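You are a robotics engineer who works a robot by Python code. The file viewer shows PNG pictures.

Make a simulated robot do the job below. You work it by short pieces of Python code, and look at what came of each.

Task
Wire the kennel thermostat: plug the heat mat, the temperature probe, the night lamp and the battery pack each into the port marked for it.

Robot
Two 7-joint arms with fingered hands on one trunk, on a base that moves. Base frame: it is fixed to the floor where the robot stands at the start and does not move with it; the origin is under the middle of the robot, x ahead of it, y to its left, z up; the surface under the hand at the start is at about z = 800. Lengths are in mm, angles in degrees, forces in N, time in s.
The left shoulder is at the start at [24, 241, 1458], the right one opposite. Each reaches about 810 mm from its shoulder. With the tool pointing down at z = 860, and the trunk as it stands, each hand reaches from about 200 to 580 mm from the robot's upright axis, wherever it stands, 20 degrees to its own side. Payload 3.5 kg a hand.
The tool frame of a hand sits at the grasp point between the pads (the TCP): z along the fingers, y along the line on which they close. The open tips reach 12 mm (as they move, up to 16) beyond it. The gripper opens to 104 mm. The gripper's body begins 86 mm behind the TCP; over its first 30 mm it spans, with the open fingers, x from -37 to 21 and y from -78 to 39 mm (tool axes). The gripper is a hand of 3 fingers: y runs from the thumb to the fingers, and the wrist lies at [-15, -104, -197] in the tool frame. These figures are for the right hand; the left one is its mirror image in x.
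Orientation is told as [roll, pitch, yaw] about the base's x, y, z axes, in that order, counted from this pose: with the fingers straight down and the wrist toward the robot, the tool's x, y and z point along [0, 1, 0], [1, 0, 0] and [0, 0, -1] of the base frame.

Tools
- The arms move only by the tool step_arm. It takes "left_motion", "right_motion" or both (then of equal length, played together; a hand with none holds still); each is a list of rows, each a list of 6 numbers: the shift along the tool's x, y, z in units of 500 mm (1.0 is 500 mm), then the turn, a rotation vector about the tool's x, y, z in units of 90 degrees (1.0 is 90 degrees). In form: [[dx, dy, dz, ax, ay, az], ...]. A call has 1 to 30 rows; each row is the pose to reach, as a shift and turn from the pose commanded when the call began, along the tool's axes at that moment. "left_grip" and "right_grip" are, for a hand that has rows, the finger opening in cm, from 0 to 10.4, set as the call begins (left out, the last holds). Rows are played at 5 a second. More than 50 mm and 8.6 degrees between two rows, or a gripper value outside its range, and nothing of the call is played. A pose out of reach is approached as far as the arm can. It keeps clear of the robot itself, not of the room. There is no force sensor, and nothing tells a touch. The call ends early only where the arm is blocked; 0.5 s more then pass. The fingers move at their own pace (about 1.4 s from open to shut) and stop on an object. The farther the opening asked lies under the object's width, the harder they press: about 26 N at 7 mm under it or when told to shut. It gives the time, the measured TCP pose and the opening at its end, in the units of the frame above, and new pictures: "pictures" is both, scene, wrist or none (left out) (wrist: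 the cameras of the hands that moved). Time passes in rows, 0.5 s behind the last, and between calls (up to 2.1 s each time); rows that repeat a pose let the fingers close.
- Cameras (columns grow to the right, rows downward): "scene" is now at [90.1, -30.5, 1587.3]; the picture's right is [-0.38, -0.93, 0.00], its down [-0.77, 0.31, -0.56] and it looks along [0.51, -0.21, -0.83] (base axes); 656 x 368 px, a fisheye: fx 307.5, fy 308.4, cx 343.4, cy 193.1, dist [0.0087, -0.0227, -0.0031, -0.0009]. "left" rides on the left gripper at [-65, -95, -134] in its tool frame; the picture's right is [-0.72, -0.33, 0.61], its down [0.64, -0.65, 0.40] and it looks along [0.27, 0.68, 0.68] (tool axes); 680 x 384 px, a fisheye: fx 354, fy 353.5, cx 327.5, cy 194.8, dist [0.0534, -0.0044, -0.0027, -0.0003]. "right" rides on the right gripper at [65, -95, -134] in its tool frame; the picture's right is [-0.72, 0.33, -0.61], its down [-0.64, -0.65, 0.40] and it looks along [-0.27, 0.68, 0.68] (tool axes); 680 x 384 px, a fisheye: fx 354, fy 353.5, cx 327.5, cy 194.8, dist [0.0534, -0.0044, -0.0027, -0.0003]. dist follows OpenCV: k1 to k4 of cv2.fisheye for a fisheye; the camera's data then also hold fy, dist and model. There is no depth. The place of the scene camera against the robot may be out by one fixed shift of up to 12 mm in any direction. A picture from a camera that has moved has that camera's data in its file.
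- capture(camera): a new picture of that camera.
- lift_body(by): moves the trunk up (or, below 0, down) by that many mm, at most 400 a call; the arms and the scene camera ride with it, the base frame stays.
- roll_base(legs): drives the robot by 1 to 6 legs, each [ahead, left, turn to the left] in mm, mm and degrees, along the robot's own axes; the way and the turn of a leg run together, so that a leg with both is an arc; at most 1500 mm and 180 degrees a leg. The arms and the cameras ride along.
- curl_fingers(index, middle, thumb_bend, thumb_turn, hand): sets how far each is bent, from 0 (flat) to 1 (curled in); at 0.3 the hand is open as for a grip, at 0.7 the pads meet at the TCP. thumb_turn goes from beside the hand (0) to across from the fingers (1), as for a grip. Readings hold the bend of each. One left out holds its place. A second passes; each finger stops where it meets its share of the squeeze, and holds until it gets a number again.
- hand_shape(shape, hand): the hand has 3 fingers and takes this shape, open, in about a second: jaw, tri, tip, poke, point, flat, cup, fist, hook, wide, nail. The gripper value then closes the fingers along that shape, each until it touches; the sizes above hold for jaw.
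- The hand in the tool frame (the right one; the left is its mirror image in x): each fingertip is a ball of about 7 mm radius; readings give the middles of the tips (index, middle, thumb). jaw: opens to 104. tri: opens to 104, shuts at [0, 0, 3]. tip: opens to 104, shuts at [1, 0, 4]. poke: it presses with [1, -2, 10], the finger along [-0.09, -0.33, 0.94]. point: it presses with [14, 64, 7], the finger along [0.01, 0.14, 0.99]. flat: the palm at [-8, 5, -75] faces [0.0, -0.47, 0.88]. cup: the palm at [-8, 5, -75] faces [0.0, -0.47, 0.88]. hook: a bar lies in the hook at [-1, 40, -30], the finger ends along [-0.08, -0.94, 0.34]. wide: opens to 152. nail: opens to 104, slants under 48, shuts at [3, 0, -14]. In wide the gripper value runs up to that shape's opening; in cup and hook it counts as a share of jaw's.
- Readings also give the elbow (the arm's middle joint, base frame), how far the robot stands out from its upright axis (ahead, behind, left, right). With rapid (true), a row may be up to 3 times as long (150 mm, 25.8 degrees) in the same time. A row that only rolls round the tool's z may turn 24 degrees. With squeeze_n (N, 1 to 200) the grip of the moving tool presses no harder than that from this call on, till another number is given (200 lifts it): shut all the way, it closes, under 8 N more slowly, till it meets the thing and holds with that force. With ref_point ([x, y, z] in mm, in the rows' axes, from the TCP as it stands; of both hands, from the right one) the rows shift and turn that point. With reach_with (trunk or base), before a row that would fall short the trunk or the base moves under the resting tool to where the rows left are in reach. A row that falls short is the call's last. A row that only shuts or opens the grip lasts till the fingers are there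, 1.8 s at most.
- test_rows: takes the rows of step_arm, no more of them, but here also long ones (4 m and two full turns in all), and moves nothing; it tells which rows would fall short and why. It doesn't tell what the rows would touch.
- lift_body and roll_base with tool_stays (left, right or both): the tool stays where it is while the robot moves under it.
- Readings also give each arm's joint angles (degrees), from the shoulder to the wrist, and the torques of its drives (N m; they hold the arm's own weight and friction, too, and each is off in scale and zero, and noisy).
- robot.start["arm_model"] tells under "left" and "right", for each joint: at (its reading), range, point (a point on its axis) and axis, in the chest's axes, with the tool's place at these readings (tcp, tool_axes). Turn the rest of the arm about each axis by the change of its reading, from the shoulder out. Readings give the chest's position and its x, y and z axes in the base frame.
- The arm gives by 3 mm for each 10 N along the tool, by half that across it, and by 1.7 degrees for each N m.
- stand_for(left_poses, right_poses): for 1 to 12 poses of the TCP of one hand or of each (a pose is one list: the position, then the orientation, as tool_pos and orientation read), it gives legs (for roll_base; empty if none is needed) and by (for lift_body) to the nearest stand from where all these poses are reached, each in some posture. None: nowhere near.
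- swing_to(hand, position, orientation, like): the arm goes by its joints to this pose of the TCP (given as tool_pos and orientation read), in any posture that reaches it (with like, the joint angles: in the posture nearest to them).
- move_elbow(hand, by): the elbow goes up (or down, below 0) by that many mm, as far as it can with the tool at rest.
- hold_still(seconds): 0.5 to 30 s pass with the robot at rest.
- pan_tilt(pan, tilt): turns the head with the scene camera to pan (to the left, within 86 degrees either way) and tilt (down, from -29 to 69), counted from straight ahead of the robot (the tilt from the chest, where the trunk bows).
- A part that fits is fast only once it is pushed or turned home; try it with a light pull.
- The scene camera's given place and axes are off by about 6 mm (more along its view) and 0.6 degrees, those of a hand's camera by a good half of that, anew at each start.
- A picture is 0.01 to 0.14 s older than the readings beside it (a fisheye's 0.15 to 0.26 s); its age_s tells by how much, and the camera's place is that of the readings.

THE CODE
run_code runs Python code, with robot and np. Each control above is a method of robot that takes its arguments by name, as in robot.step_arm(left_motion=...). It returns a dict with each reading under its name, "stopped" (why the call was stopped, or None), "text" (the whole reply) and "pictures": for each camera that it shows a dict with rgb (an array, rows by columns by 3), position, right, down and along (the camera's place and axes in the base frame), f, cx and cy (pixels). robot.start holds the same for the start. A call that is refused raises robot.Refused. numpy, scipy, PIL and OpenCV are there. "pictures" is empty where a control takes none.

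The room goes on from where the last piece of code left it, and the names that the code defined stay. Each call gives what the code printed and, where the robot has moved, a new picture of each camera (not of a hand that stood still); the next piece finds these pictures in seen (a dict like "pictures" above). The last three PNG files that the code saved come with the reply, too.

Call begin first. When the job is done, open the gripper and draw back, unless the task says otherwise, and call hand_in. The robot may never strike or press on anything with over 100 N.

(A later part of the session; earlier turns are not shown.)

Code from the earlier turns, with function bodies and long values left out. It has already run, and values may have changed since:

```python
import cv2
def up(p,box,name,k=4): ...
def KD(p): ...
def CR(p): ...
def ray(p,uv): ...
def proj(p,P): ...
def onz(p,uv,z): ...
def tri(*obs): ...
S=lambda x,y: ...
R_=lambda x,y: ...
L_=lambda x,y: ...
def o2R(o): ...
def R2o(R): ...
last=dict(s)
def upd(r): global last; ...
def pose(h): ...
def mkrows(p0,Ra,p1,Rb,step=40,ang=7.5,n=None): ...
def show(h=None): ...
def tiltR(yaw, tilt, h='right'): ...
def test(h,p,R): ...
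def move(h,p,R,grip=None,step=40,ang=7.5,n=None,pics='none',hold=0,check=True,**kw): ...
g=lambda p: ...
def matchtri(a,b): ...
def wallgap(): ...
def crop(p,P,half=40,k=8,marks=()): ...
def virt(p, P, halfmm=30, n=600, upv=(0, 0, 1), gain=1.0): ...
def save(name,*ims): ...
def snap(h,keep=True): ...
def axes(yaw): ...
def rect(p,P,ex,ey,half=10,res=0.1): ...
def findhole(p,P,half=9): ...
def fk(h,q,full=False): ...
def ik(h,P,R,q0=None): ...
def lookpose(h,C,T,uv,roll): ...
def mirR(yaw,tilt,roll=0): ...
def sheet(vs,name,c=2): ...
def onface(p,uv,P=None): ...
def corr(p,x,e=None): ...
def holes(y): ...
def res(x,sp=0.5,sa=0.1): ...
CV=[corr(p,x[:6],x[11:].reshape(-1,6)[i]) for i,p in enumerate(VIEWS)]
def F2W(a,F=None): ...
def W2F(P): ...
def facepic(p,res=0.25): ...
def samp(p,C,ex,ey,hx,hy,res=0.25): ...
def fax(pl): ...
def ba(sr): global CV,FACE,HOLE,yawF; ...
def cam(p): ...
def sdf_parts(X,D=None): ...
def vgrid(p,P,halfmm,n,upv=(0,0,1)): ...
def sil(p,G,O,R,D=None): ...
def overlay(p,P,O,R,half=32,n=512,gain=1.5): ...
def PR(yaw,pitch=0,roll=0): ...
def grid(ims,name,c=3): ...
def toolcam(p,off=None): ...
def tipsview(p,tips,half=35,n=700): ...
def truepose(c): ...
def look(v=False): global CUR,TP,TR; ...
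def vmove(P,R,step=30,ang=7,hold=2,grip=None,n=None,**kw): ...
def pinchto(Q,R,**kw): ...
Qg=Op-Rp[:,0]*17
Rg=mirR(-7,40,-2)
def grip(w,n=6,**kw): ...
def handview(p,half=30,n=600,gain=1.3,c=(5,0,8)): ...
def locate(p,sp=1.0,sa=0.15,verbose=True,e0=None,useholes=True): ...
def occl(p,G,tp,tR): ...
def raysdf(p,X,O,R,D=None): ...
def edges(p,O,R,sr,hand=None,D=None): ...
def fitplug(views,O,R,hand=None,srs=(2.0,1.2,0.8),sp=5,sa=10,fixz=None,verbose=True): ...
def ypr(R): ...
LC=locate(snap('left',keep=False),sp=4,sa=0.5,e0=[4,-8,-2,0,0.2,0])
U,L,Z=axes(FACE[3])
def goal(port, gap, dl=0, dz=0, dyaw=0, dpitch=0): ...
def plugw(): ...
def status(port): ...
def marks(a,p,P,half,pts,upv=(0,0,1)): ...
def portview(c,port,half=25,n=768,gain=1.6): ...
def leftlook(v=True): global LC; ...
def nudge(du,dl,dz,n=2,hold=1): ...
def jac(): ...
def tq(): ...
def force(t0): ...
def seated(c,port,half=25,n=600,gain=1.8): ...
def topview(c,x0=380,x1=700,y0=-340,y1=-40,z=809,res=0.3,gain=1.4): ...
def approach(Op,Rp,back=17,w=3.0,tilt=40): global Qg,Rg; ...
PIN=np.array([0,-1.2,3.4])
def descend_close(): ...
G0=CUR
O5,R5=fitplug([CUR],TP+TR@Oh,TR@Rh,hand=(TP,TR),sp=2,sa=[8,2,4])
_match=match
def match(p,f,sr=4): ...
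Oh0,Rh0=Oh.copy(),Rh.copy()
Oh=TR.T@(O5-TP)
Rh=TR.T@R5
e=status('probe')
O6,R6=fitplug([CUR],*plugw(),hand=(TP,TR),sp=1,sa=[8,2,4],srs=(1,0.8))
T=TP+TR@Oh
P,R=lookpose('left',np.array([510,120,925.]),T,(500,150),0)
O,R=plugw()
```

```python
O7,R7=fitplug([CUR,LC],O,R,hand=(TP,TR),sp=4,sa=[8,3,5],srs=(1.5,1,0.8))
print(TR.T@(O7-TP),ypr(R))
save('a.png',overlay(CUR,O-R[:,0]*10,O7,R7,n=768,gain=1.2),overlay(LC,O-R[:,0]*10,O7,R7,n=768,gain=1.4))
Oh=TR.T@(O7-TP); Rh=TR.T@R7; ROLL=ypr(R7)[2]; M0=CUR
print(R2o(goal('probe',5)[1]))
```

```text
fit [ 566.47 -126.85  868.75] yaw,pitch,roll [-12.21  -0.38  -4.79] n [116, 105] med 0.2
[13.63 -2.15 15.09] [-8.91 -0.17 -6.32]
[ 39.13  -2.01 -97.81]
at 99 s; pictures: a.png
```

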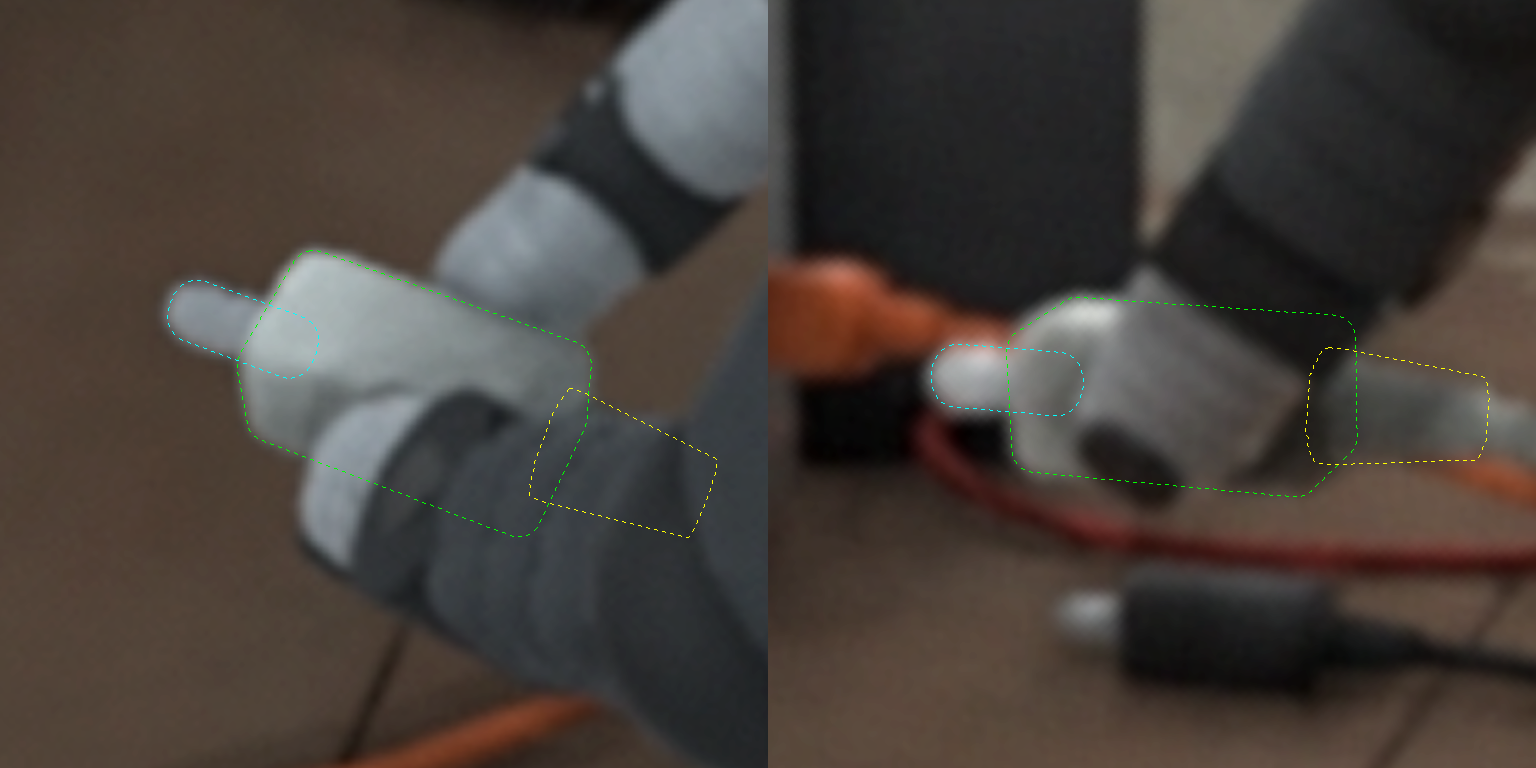

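```python
pl,Rl=pose('left'); r=move('left',pl+[-25,125,8],Rl,step=30)
for gap,dz in ((30,6),(8,0)):
    vmove(*goal('probe',gap,dz=dz),step=15); e=status('probe')
for gap in (4.5,2):
    nudge(-gap-e[0],-0.8*e[1],-0.8*e[2]); e=status('probe')
t1=tq(); print(t1)
save('a.png',portview(CUR,'probe'),handview(M0,n=768)[:,:500],handview(CUR,n=768)[:,:500])
```

```text
tip (in,left,up) [-29.35  -0.29   6.32] yaw,pitch [-0.04 -0.07] n 24 w 11.3
tip (in,left,up) [-9.58 -0.71 -0.48] yaw,pitch [-0.05  0.02] n 22 w 11.3
tip (in,left,up) [-4.62  0.42  0.68] yaw,pitch [-0.01  0.11] n 21 w 11.3
tip (in,left,up) [-2.69 -0.85 -0.1 ] yaw,pitch [-0.03  0.04] n 20 w 11.3
[16.88 -2.25  0.8   5.28 -0.74  0.04 -0.04]
at 104 s; pictures: scene, right, left, a.png
```

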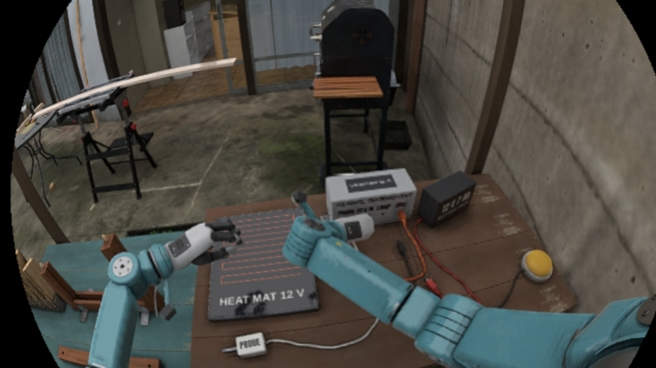

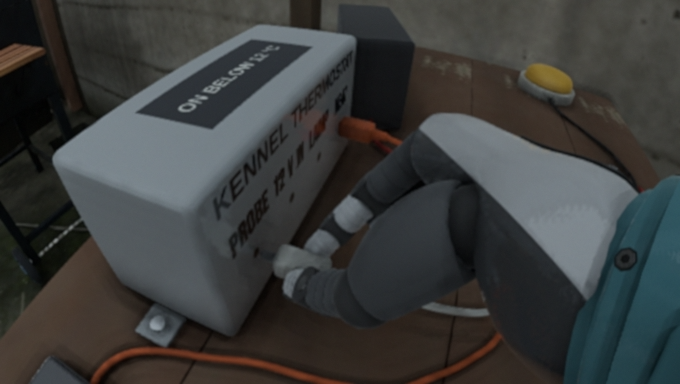

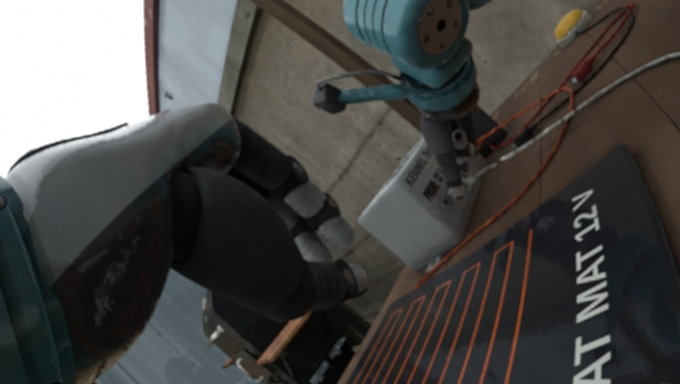

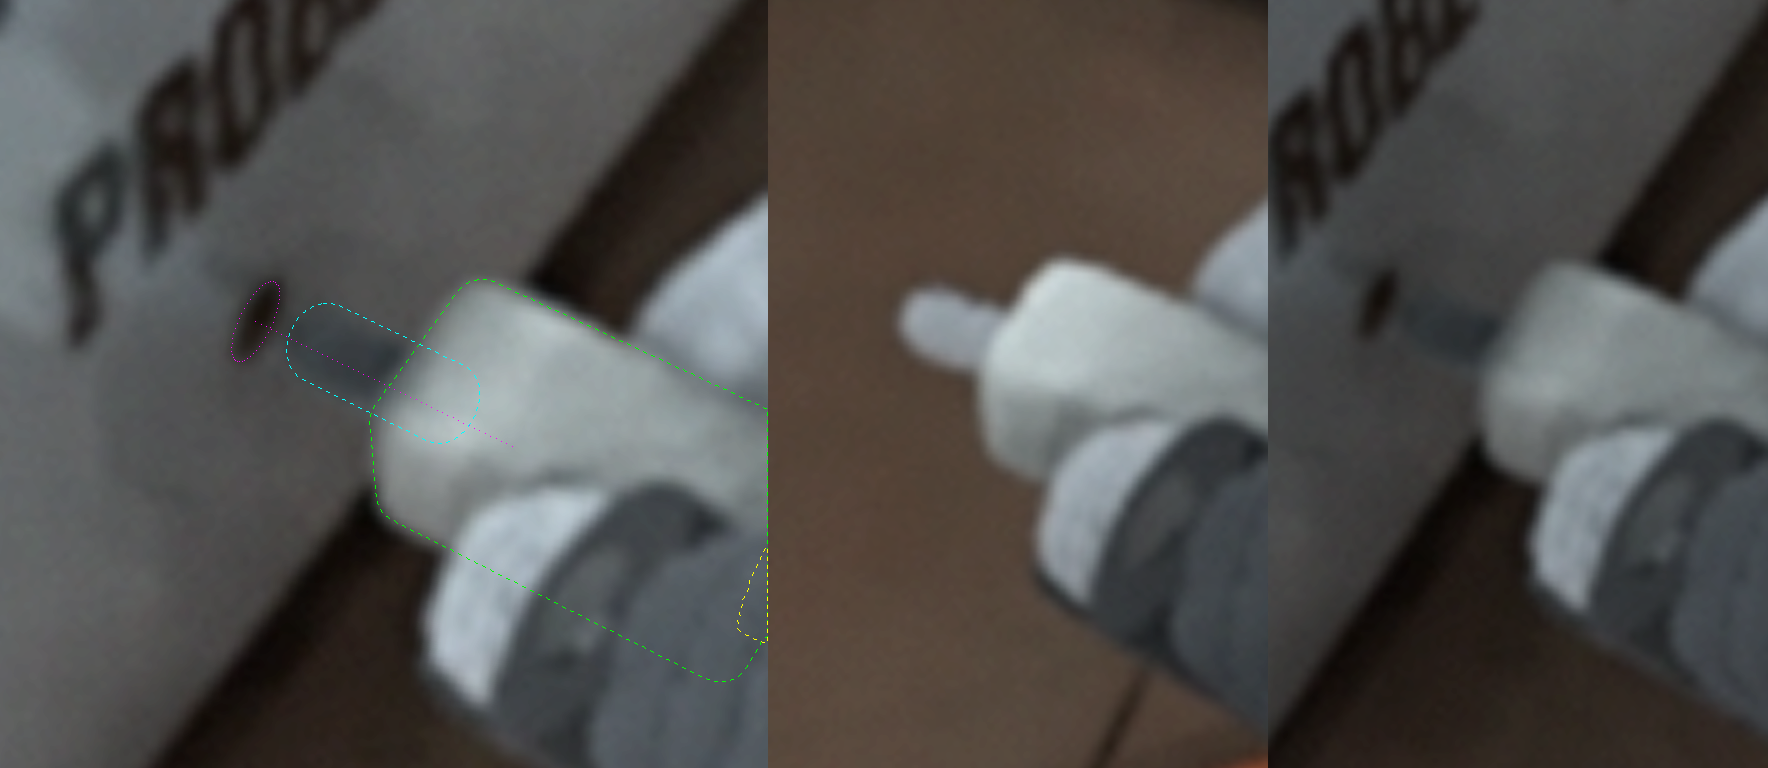

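```python
ims=[]
for d,dl in ((4,0.4),(3,0),(3,0)):
    nudge(d,dl,0,n=4); e=status('probe'); print(tq(),force(t1))
    ims+=[portview(CUR,'probe',n=600)]
    if force(t1)[0]>14: break
grid(ims,'a.png',3)
```

```text
tip (in,left,up) [ 0.57  0.47 -0.18] yaw,pitch [-0.02  0.  ] n 21 w 12.7
[18.48 -2.45  1.22  5.06 -0.81  0.37 -0.01] [ 2.4   0.17 -0.32]
tip (in,left,up) [ 2.78 -0.34 -0.34] yaw,pitch [-0.05 -0.05] n 19 w 10.8
[18.63 -1.94  1.35  5.11 -0.92  0.56 -0.03] [ 3.98 -0.17 -0.78]
tip (in,left,up) [ 4.09 -0.22 -0.65] yaw,pitch [-0.09  0.02] n 19 w 10.1
[20.64 -1.94  1.14  5.24 -1.11  1.26 -0.02] [ 8.14  0.48 -1.18]
at 108 s; pictures: scene, right, a.png
```

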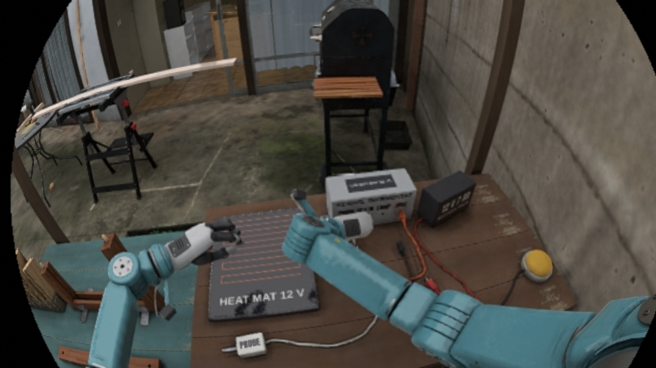

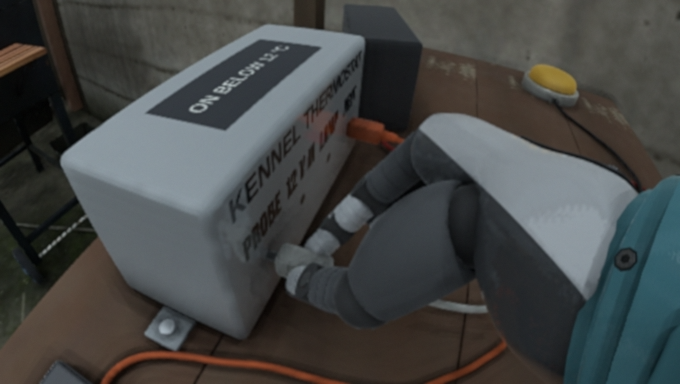

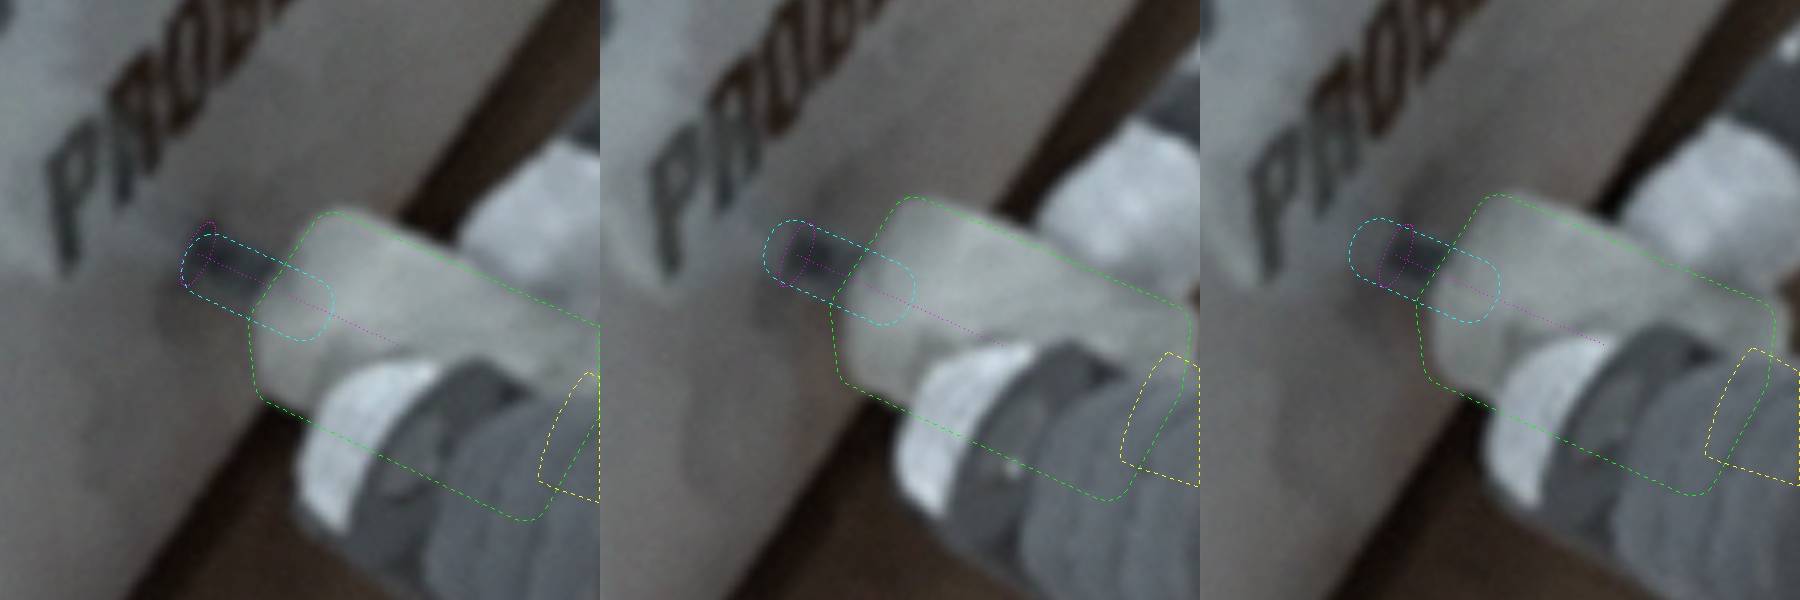

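```python
ims=[]
for d,dz in ((3,0.4),(3,0),(2.5,0),(2.5,0)):
    nudge(d,0,dz,n=4); e=status('probe'); print(tq(),force(t1))
    ims+=[seated(CUR,'probe',n=600)]
    if force(t1)[0]>21: break
grid(ims,'a.png',2)
```

```text
tip (in,left,up) [ 6.35 -0.55  0.04] yaw,pitch [-0.18 -0.18] n 19 w 10.1
[21.88 -1.52  1.28  5.94 -1.31  1.89  0.08] [11.71  0.96 -1.25]
tip (in,left,up) [ 8.7  -0.88  0.16] yaw,pitch [-0.16 -0.15] n 16 w 10.0
[22.06 -1.25  1.21  5.09 -1.22  1.91  0.04] [12.93  0.35 -2.78]
tip (in,left,up) [10.66 -0.87 -0.02] yaw,pitch [-0.16 -0.29] n 15 w 9.8
[23.88 -0.89  1.59  5.63 -1.71  2.06  0.07] [14.22 -0.17 -0.77]
tip (in,left,up) [11.09 -0.38 -0.18] yaw,pitch [-0.17 -0.33] n 16 w 9.9
[25.43 -0.29  1.65  5.94 -1.99  2.82  0.16] [19.15 -0.04 -1.54]
at 113 s; pictures: scene, right, a.png
```

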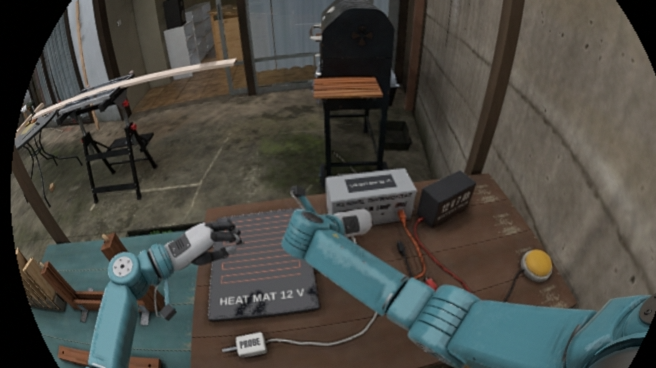

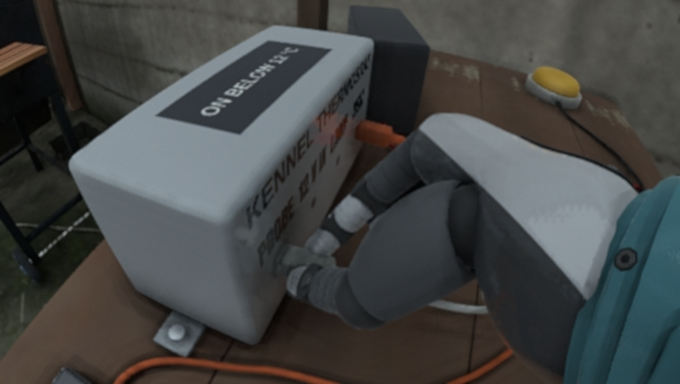

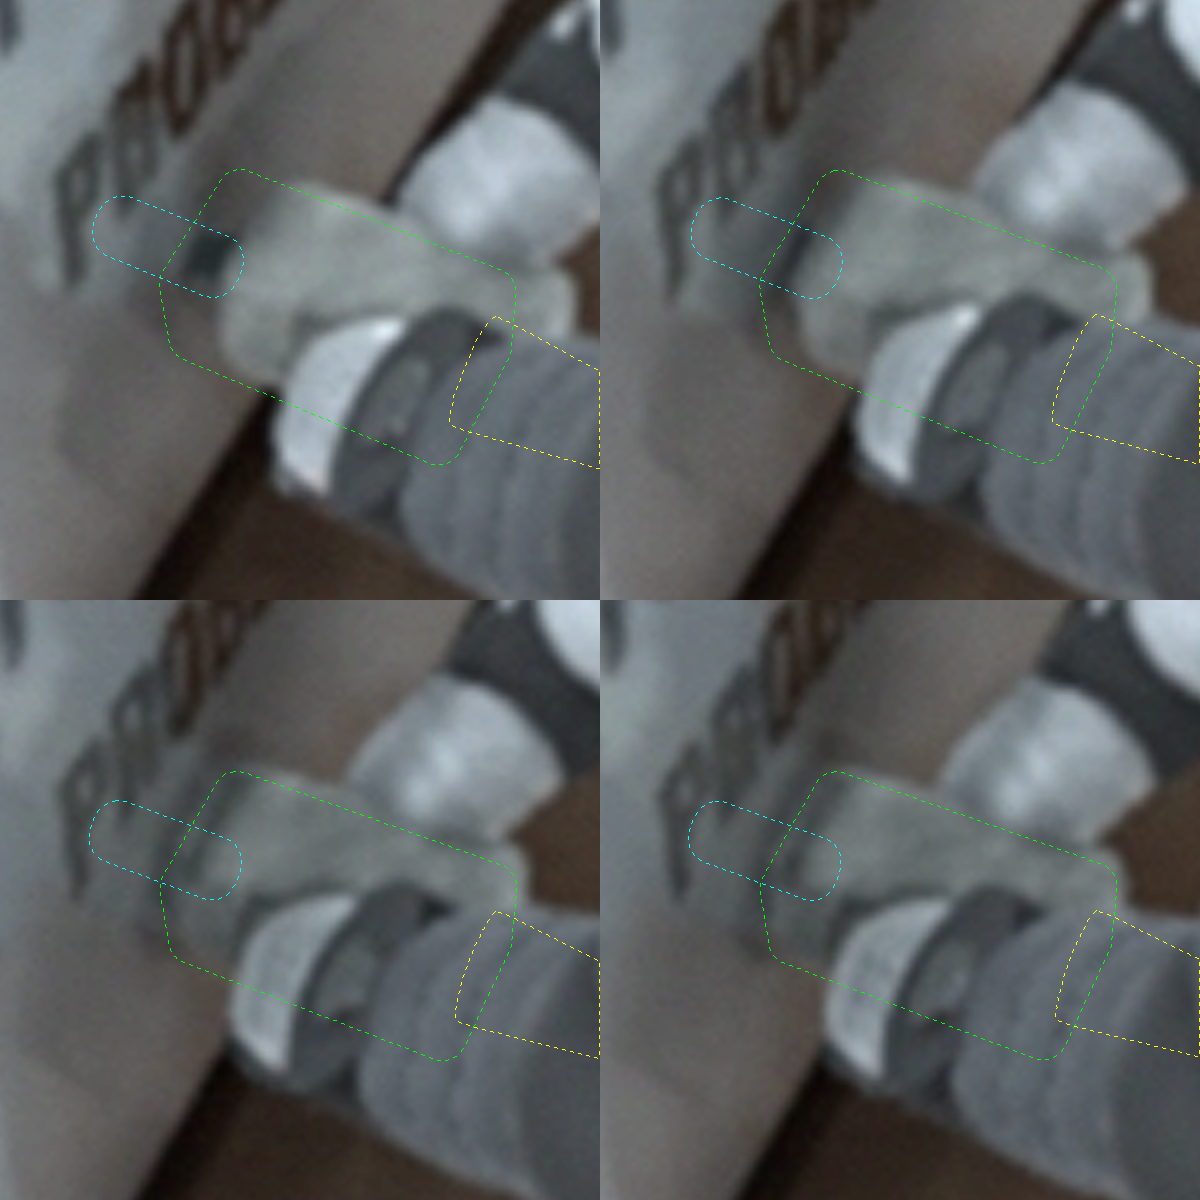

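```python
ims=[]
nudge(2,0,0,n=3); e=status('probe'); print(tq(),force(t1)); ims.append(seated(CUR,'probe'))
for d in (-6,-4,-2.5,-1.5,-1.5):
    nudge(d,0,0,n=4); e=status('probe'); F=force(t1); print(tq(),F)
    if F[0]<-2: break
ims.append(seated(CUR,'probe'))
grid(ims,'a.png',2)
```

```text
tip (in,left,up) [12.13 -0.78 -0.12] yaw,pitch [-0.31 -0.37] n 14 w 10.4
[27.42 -0.23  1.71  5.56 -2.04  3.79  0.12] [25.43  0.59 -3.89]
tip (in,left,up) [11.55  0.24  0.58] yaw,pitch [-0.39 -0.11] n 14 w 10.4
[22.11 -0.92  1.42  5.35 -1.45  1.32 -0.01] [ 9.78 -0.63 -0.41]
tip (in,left,up) [ 8.79 -1.29 -1.48] yaw,pitch [-0.29 -0.1 ] n 18 w 9.9
[16.99 -2.92  0.63  4.9  -0.31  0.39 -0.19] [ 1.48  1.31 -2.1 ]
tip (in,left,up) [ 9.74 -0.31 -0.52] yaw,pitch [-0.12  0.12] n 17 w 9.6
[15.18 -3.03  0.55  4.26 -0.11 -0.68 -0.21] [-4.43  0.1  -1.11]
at 118 s; pictures: scene, a.png
```

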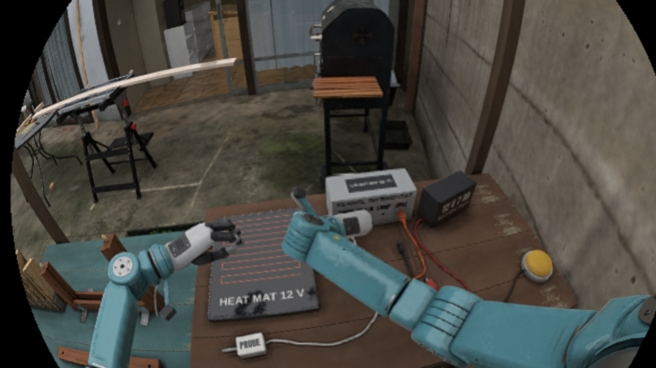

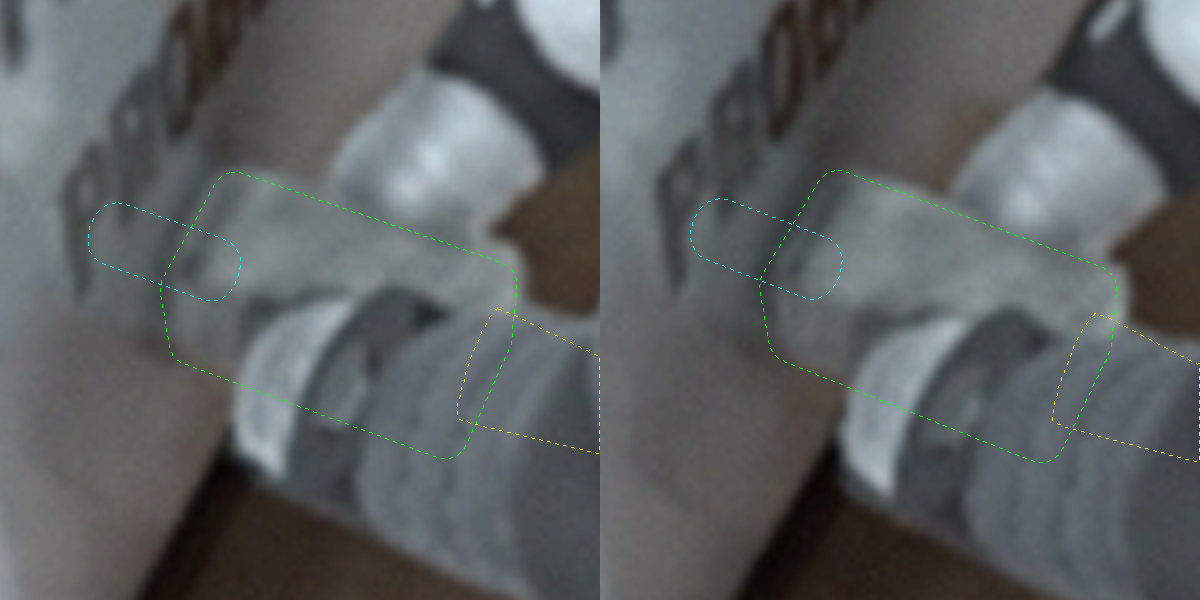

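```python
ims=[]
nudge(9,0,0,n=6); e=status('probe'); print(tq(),force(t1)); ims.append(seated(CUR,'probe'))
nudge(-5.5,0,0,n=4); e=status('probe'); print(tq(),force(t1)); ims.append(seated(CUR,'probe'))
grip(3.0); ims.append(seated(CUR,'probe'))
vmove(TP-U*12+Z*30,TR,step=10); S1=CUR; ims.append(seated(CUR,'probe'))
grid(ims,'a.png',2)
```

```text
tip (in,left,up) [12.25 -0.31 -0.07] yaw,pitch [-0.23 -0.17] n 14 w 10.7
[21.37 -1.71  1.35  5.48 -1.11  2.27 -0.02] [14.01  1.47 -3.69]
tip (in,left,up) [10.97 -0.63  0.27] yaw,pitch [-0.19  0.01] n 14 w 10.1
[17.1  -2.81  0.49  4.7  -0.39 -0.06 -0.12] [-0.72  0.55 -0.85]
w 31.4 [[0.0, 21.9, 4.1], [-8.7, -2.9, -46.9], [-0.3, -23.1, 2.8]] [0.58, 0.93, 0.59, 1.0]
at 124 s; pictures: scene, right, a.png
```

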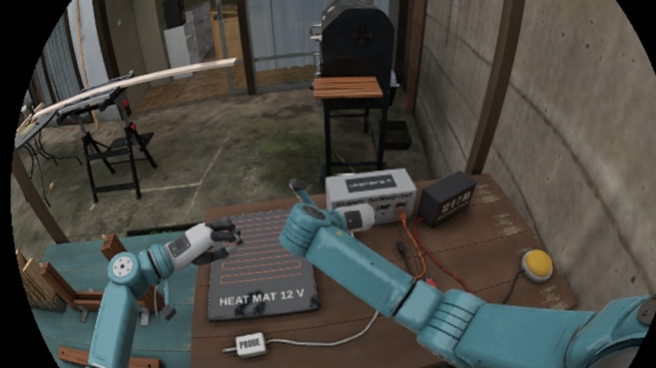

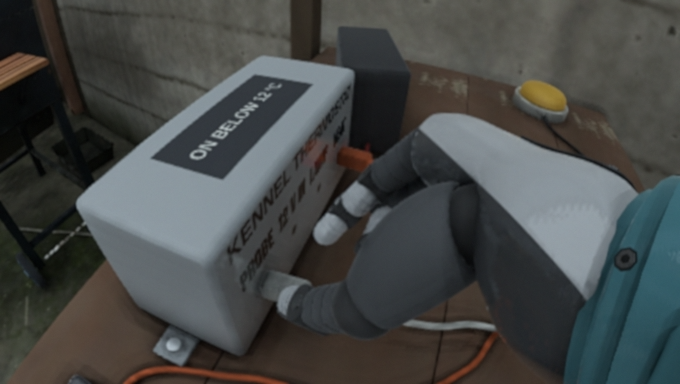

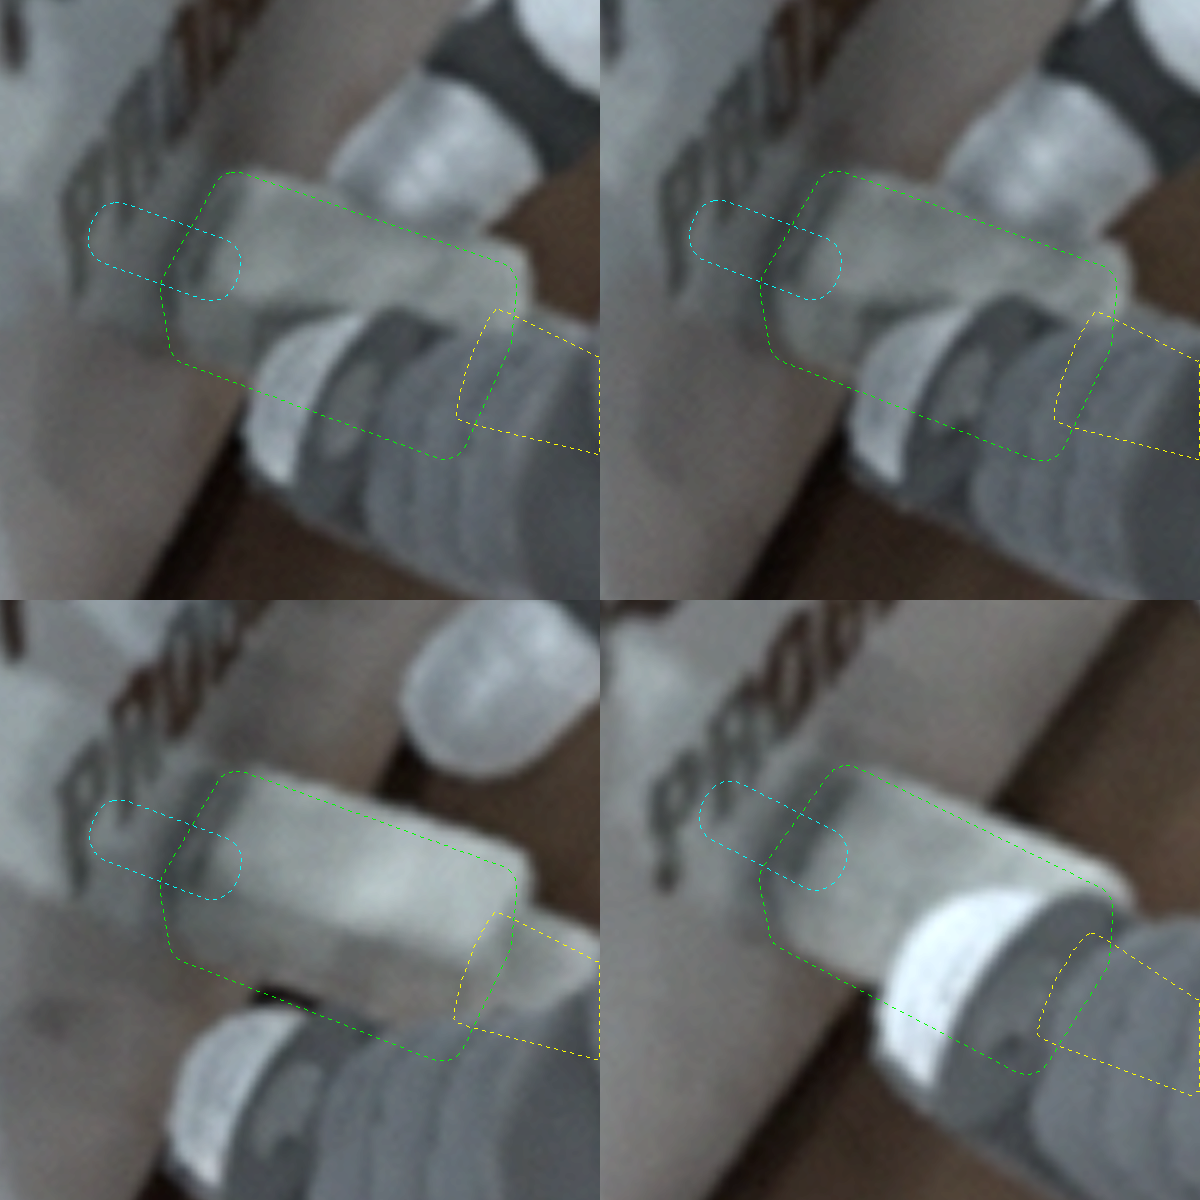

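```python
vmove(np.array([600,-180,905.]),mirR(-8,40,-2),step=25)
vmove(np.array([520,-250,900.]),mirR(-8,30,-2),step=25); W3=CUR
vmove(np.array([500,-275,900.]),mirR(10,25,15),step=25); W4=CUR
show('right'); print(W3['n'],W4['n'])
sheet([W3,W4],'a.png')
save('b.png',topview(W3,420,680,-340,-120),topview(W4,420,680,-340,-120))
```

```text
right [499.5, -275.6, 901.8] [25.2, 14.6, -80.1] w 31.4 J [9.2, 18.2, 2.5, 122.4, -1.7, -101.8, 91.0] elb [150.3, -267.7, 959.5] t 127.9
18 17
at 128 s; pictures: scene, right, a.png, b.png
```

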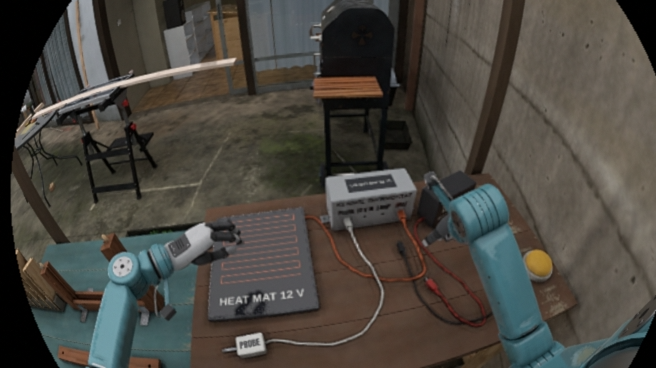

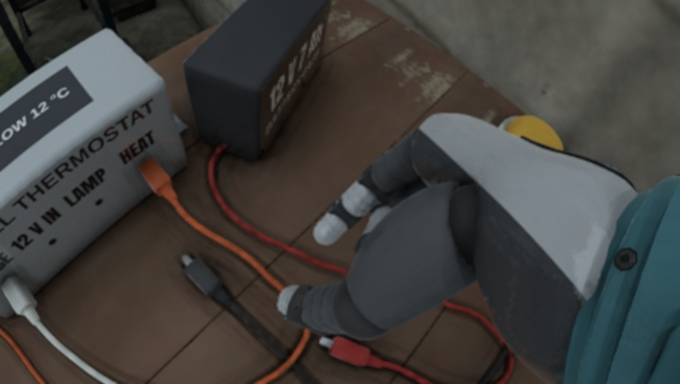

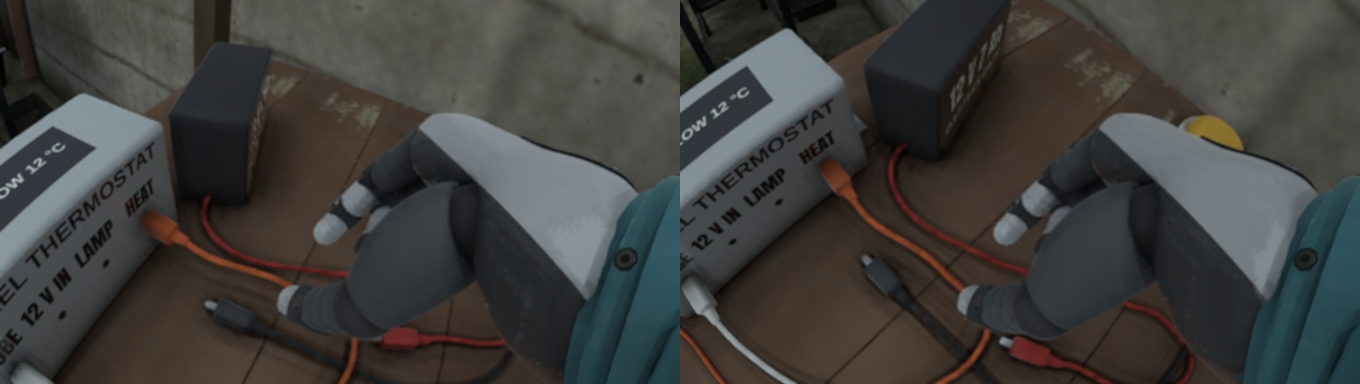

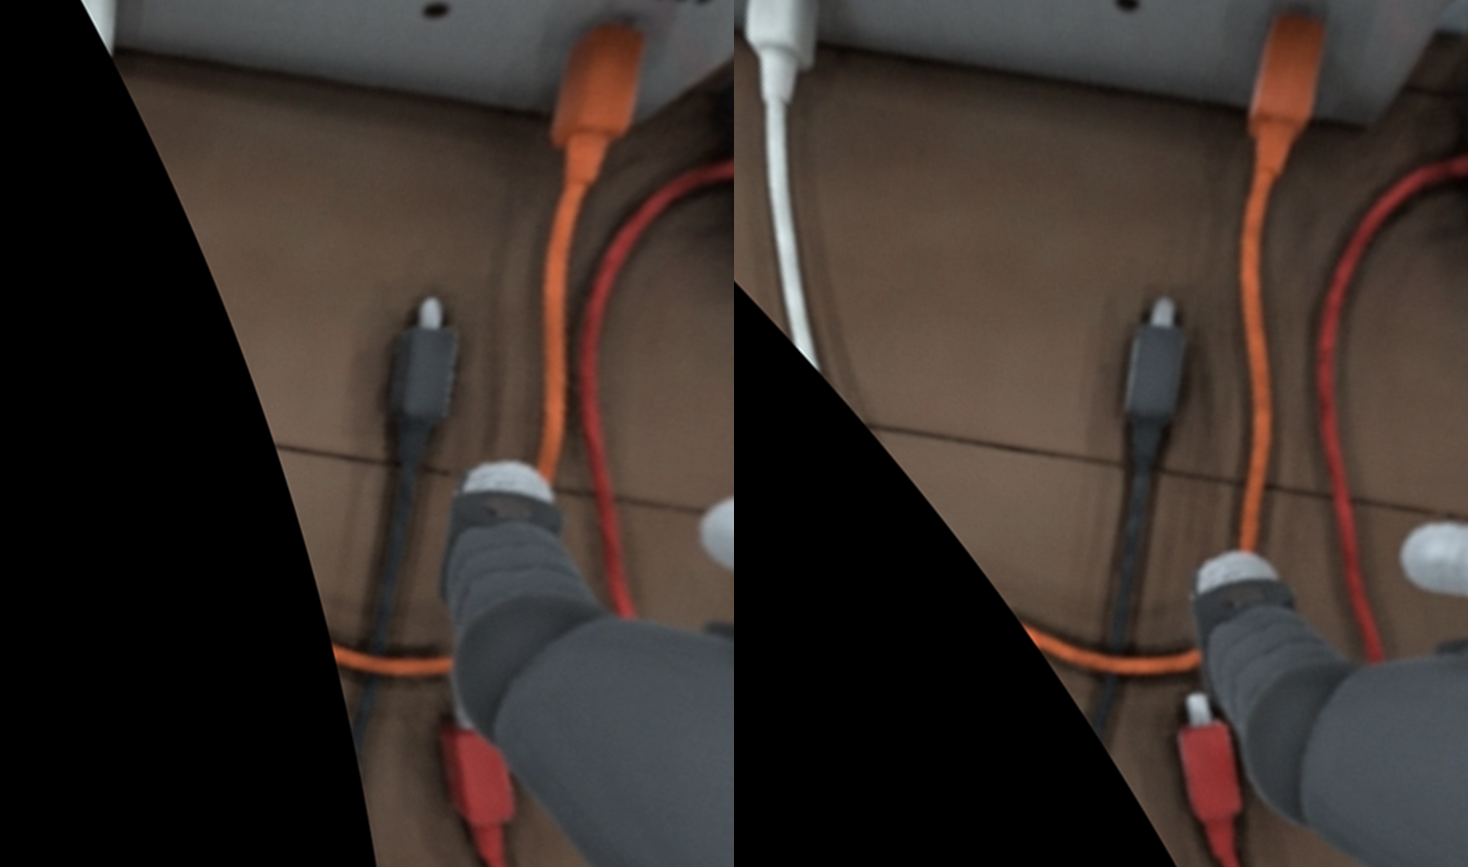

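```python
Op,Rp=fitplug([W3,W4,CV[3],CV[1],CV[2]],np.array([581.5,-248.5,810.3]),PR(-5))
grid([overlay(c,Op-Rp[:,0]*12,Op,Rp,gain=1.8) for c in (W3,W4,CV[3])],'a.png')
vmove(np.array([550,-245,870.]),mirR(-5,40,-2),step=25,grip=2.3)
approach(Op,Rp,w=None)
save('b.png',overlay(CUR,Op-Rp[:,0]*12,Op,Rp,half=40,n=800,gain=1.6))
```

```text
fit [ 580.61 -247.88  810.11] yaw,pitch,roll [-8.19 -1.8   4.91] n [171, 192, 158, 195, 179] med 0.14
pinch err [-0.34  0.91 -0.27] ang [ 0.35 -0.04 -0.06] read [561.4, -244.6, 842.5] w 20.5
pinch err [-0.51 -0.36 -0.2 ] ang [ 0.28 -0.09 -0.08] read [559.6, -246.8, 823.7] w 20.5
at 131 s; pictures: scene, right, a.png, b.png
```

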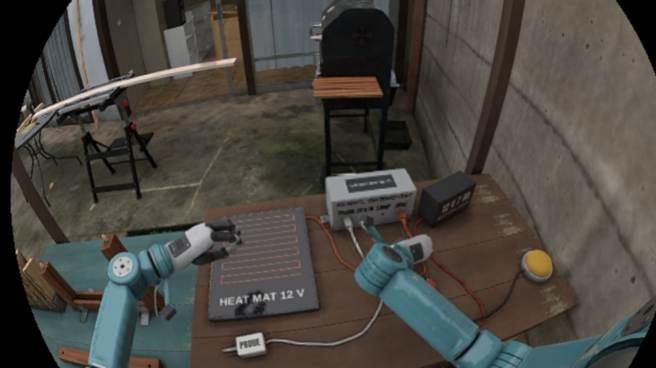

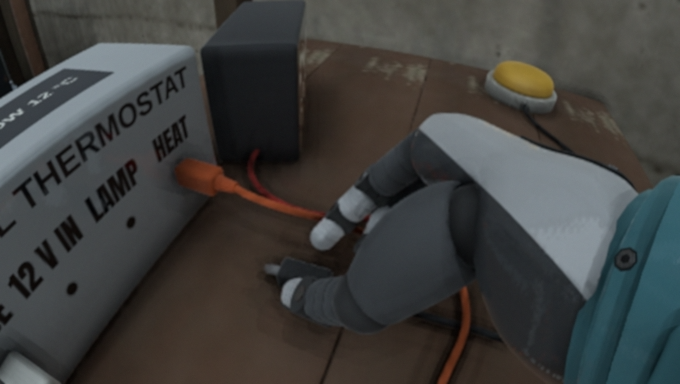

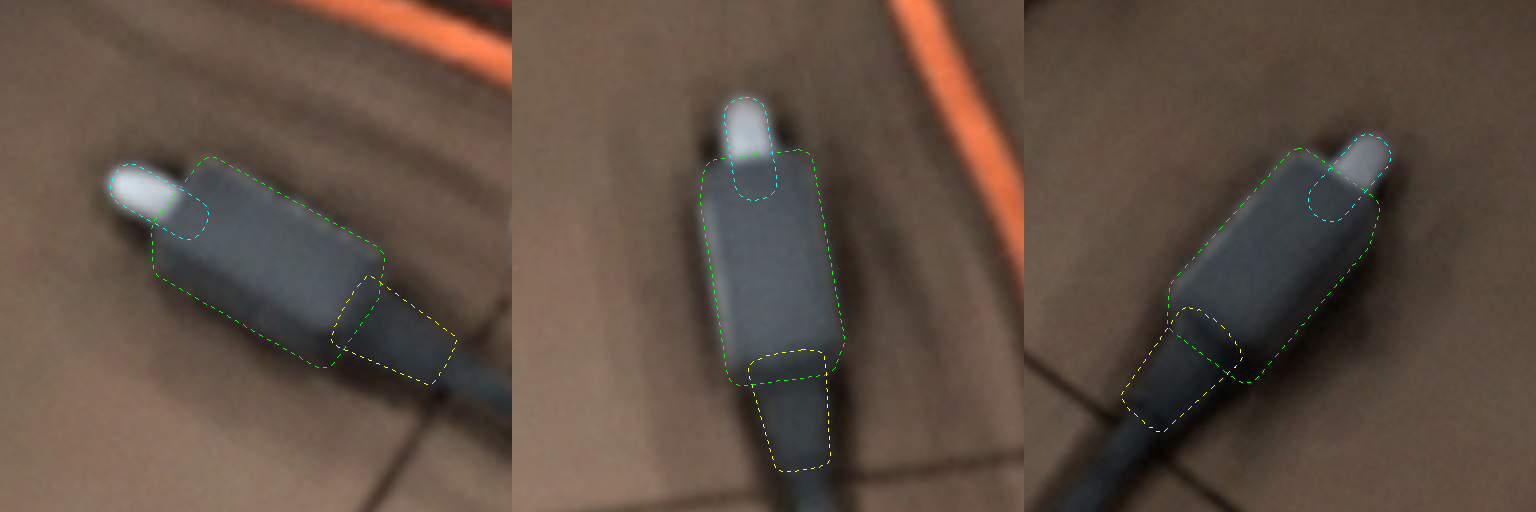

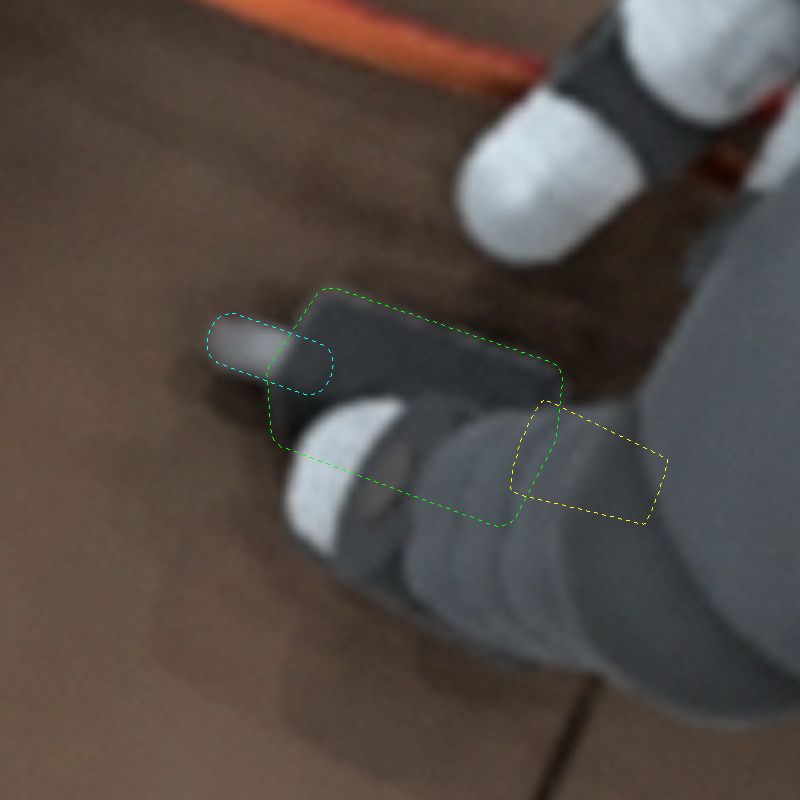

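```python
descend_close(); G0=CUR
vmove(TP+[0,1,10],TR,step=4); vmove(TP+[3,12,26],TR,step=8)
print(last['right_grip_width'],last['right_fingertips'])
Oh=np.array([13,-2.2,15.5]); Rh=Rh0.copy()
O5,R5=fitplug([CUR],*plugw(),hand=(TP,TR),sp=1,sa=[8,2,4]); print(TR.T@(O5-TP))
save('a.png',handview(G0,gain=1.8),overlay(CUR,O5-R5[:,0]*8,O5,R5,n=600,gain=1.8))
```

```text
pinch err [0.66 0.19 1.62] ang [-0.17  0.09 -0.09] read [562.5, -247.3, 816.6] w 20.5
err [-0.04 -0.55  0.8 ]
err [-0.01  0.5  -0.29]
w 5.0 [[0.7, 9.0, 3.3], [-8.6, -3.0, -58.1], [2.1, -12.7, 2.2]] [0.67, 1.0, 0.66, 1.0]
4.6 [[1.9, 10.1, 4.8], [-8.7, -2.1, -58.7], [2.5, -13.5, 3.3]]
fit [ 584.09 -234.03  844.17] yaw,pitch,roll [ -6.46  -1.48 -19.98] n [117] med 0.08
[13.19 -2.13 15.77]
at 138 s; pictures: scene, right, a.png
```

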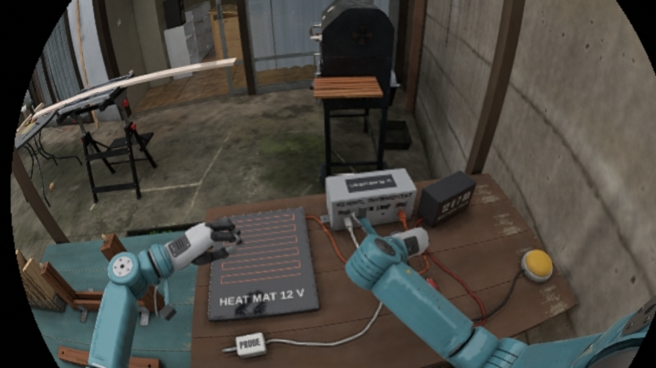

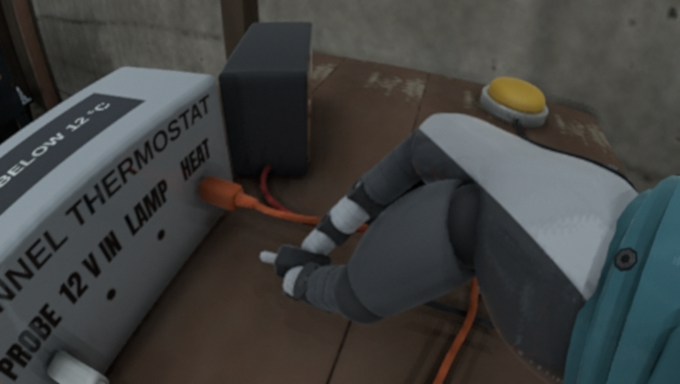

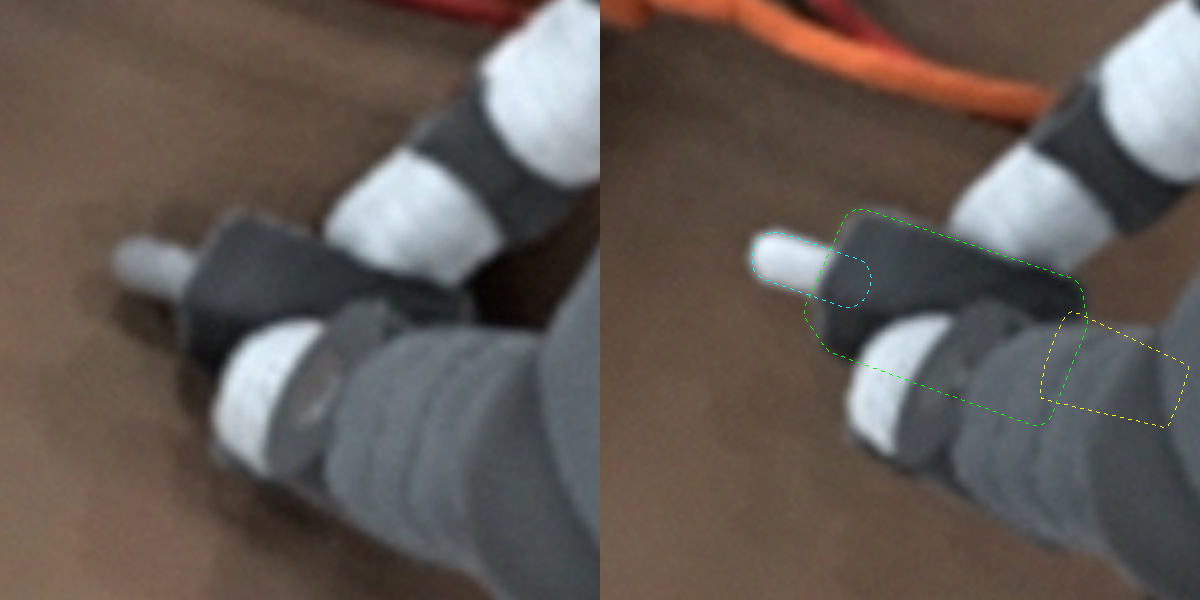

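```python
Oh=TR.T@(O5-TP); Rh=TR.T@PR(-6.5,0,-8)
vmove(TP+[0,20,14],TR,step=10)
T=TP+TR@Oh
P,R=lookpose('left',np.array([505,95,925.]),T,(480,150),0); print(P,CUR['position'],ik('left',P,R))
r=move('left',P,R,hold=2,step=30); show('left')
LC['e']=np.array([3.9,-7.6,-2.6,0.26,0.05,-0.09]); leftlook(); look()
O,R=plugw()
O7,R7=fitplug([CUR,LC],O,R,hand=(TP,TR),sp=4,sa=[8,3,5],srs=(2,1.2,0.8)); print(TR.T@(O7-TP),ypr(R))
save('a.png',overlay(CUR,O-R[:,0]*10,O7,R7,n=768,gain=1.7),overlay(LC,O-R[:,0]*10,O7,R7,n=768,gain=1.8))
```

```text
[625.46 -32.32 902.97] [ 541.87 -110.   1001.02] (array([ 43.19,  -1.98, -32.73,  52.5 ,  98.99, -41.65, -92.43]), np.float64(0.007728420569328585))
left [625.8, -33.0, 903.6] [9.4, -43.7, -75.5] w 9.9 J [43.1, -2.3, -32.1, 52.4, 97.8, -41.6, -92.2] elb [303.7, 282.0, 1015.7] t 141.2
left locate n 19 e [ 6.12 -9.14 -2.22 -0.   -0.02  0.04] rms px 0.17
fit [ 583.96 -215.92  858.37] yaw,pitch,roll [-13.46  -1.03 -10.11] n [109, 99] med 0.18
[13.62 -0.7  15.48] [-6.53 -0.02 -8.03]
at 142 s; pictures: scene, right, left, a.png
```

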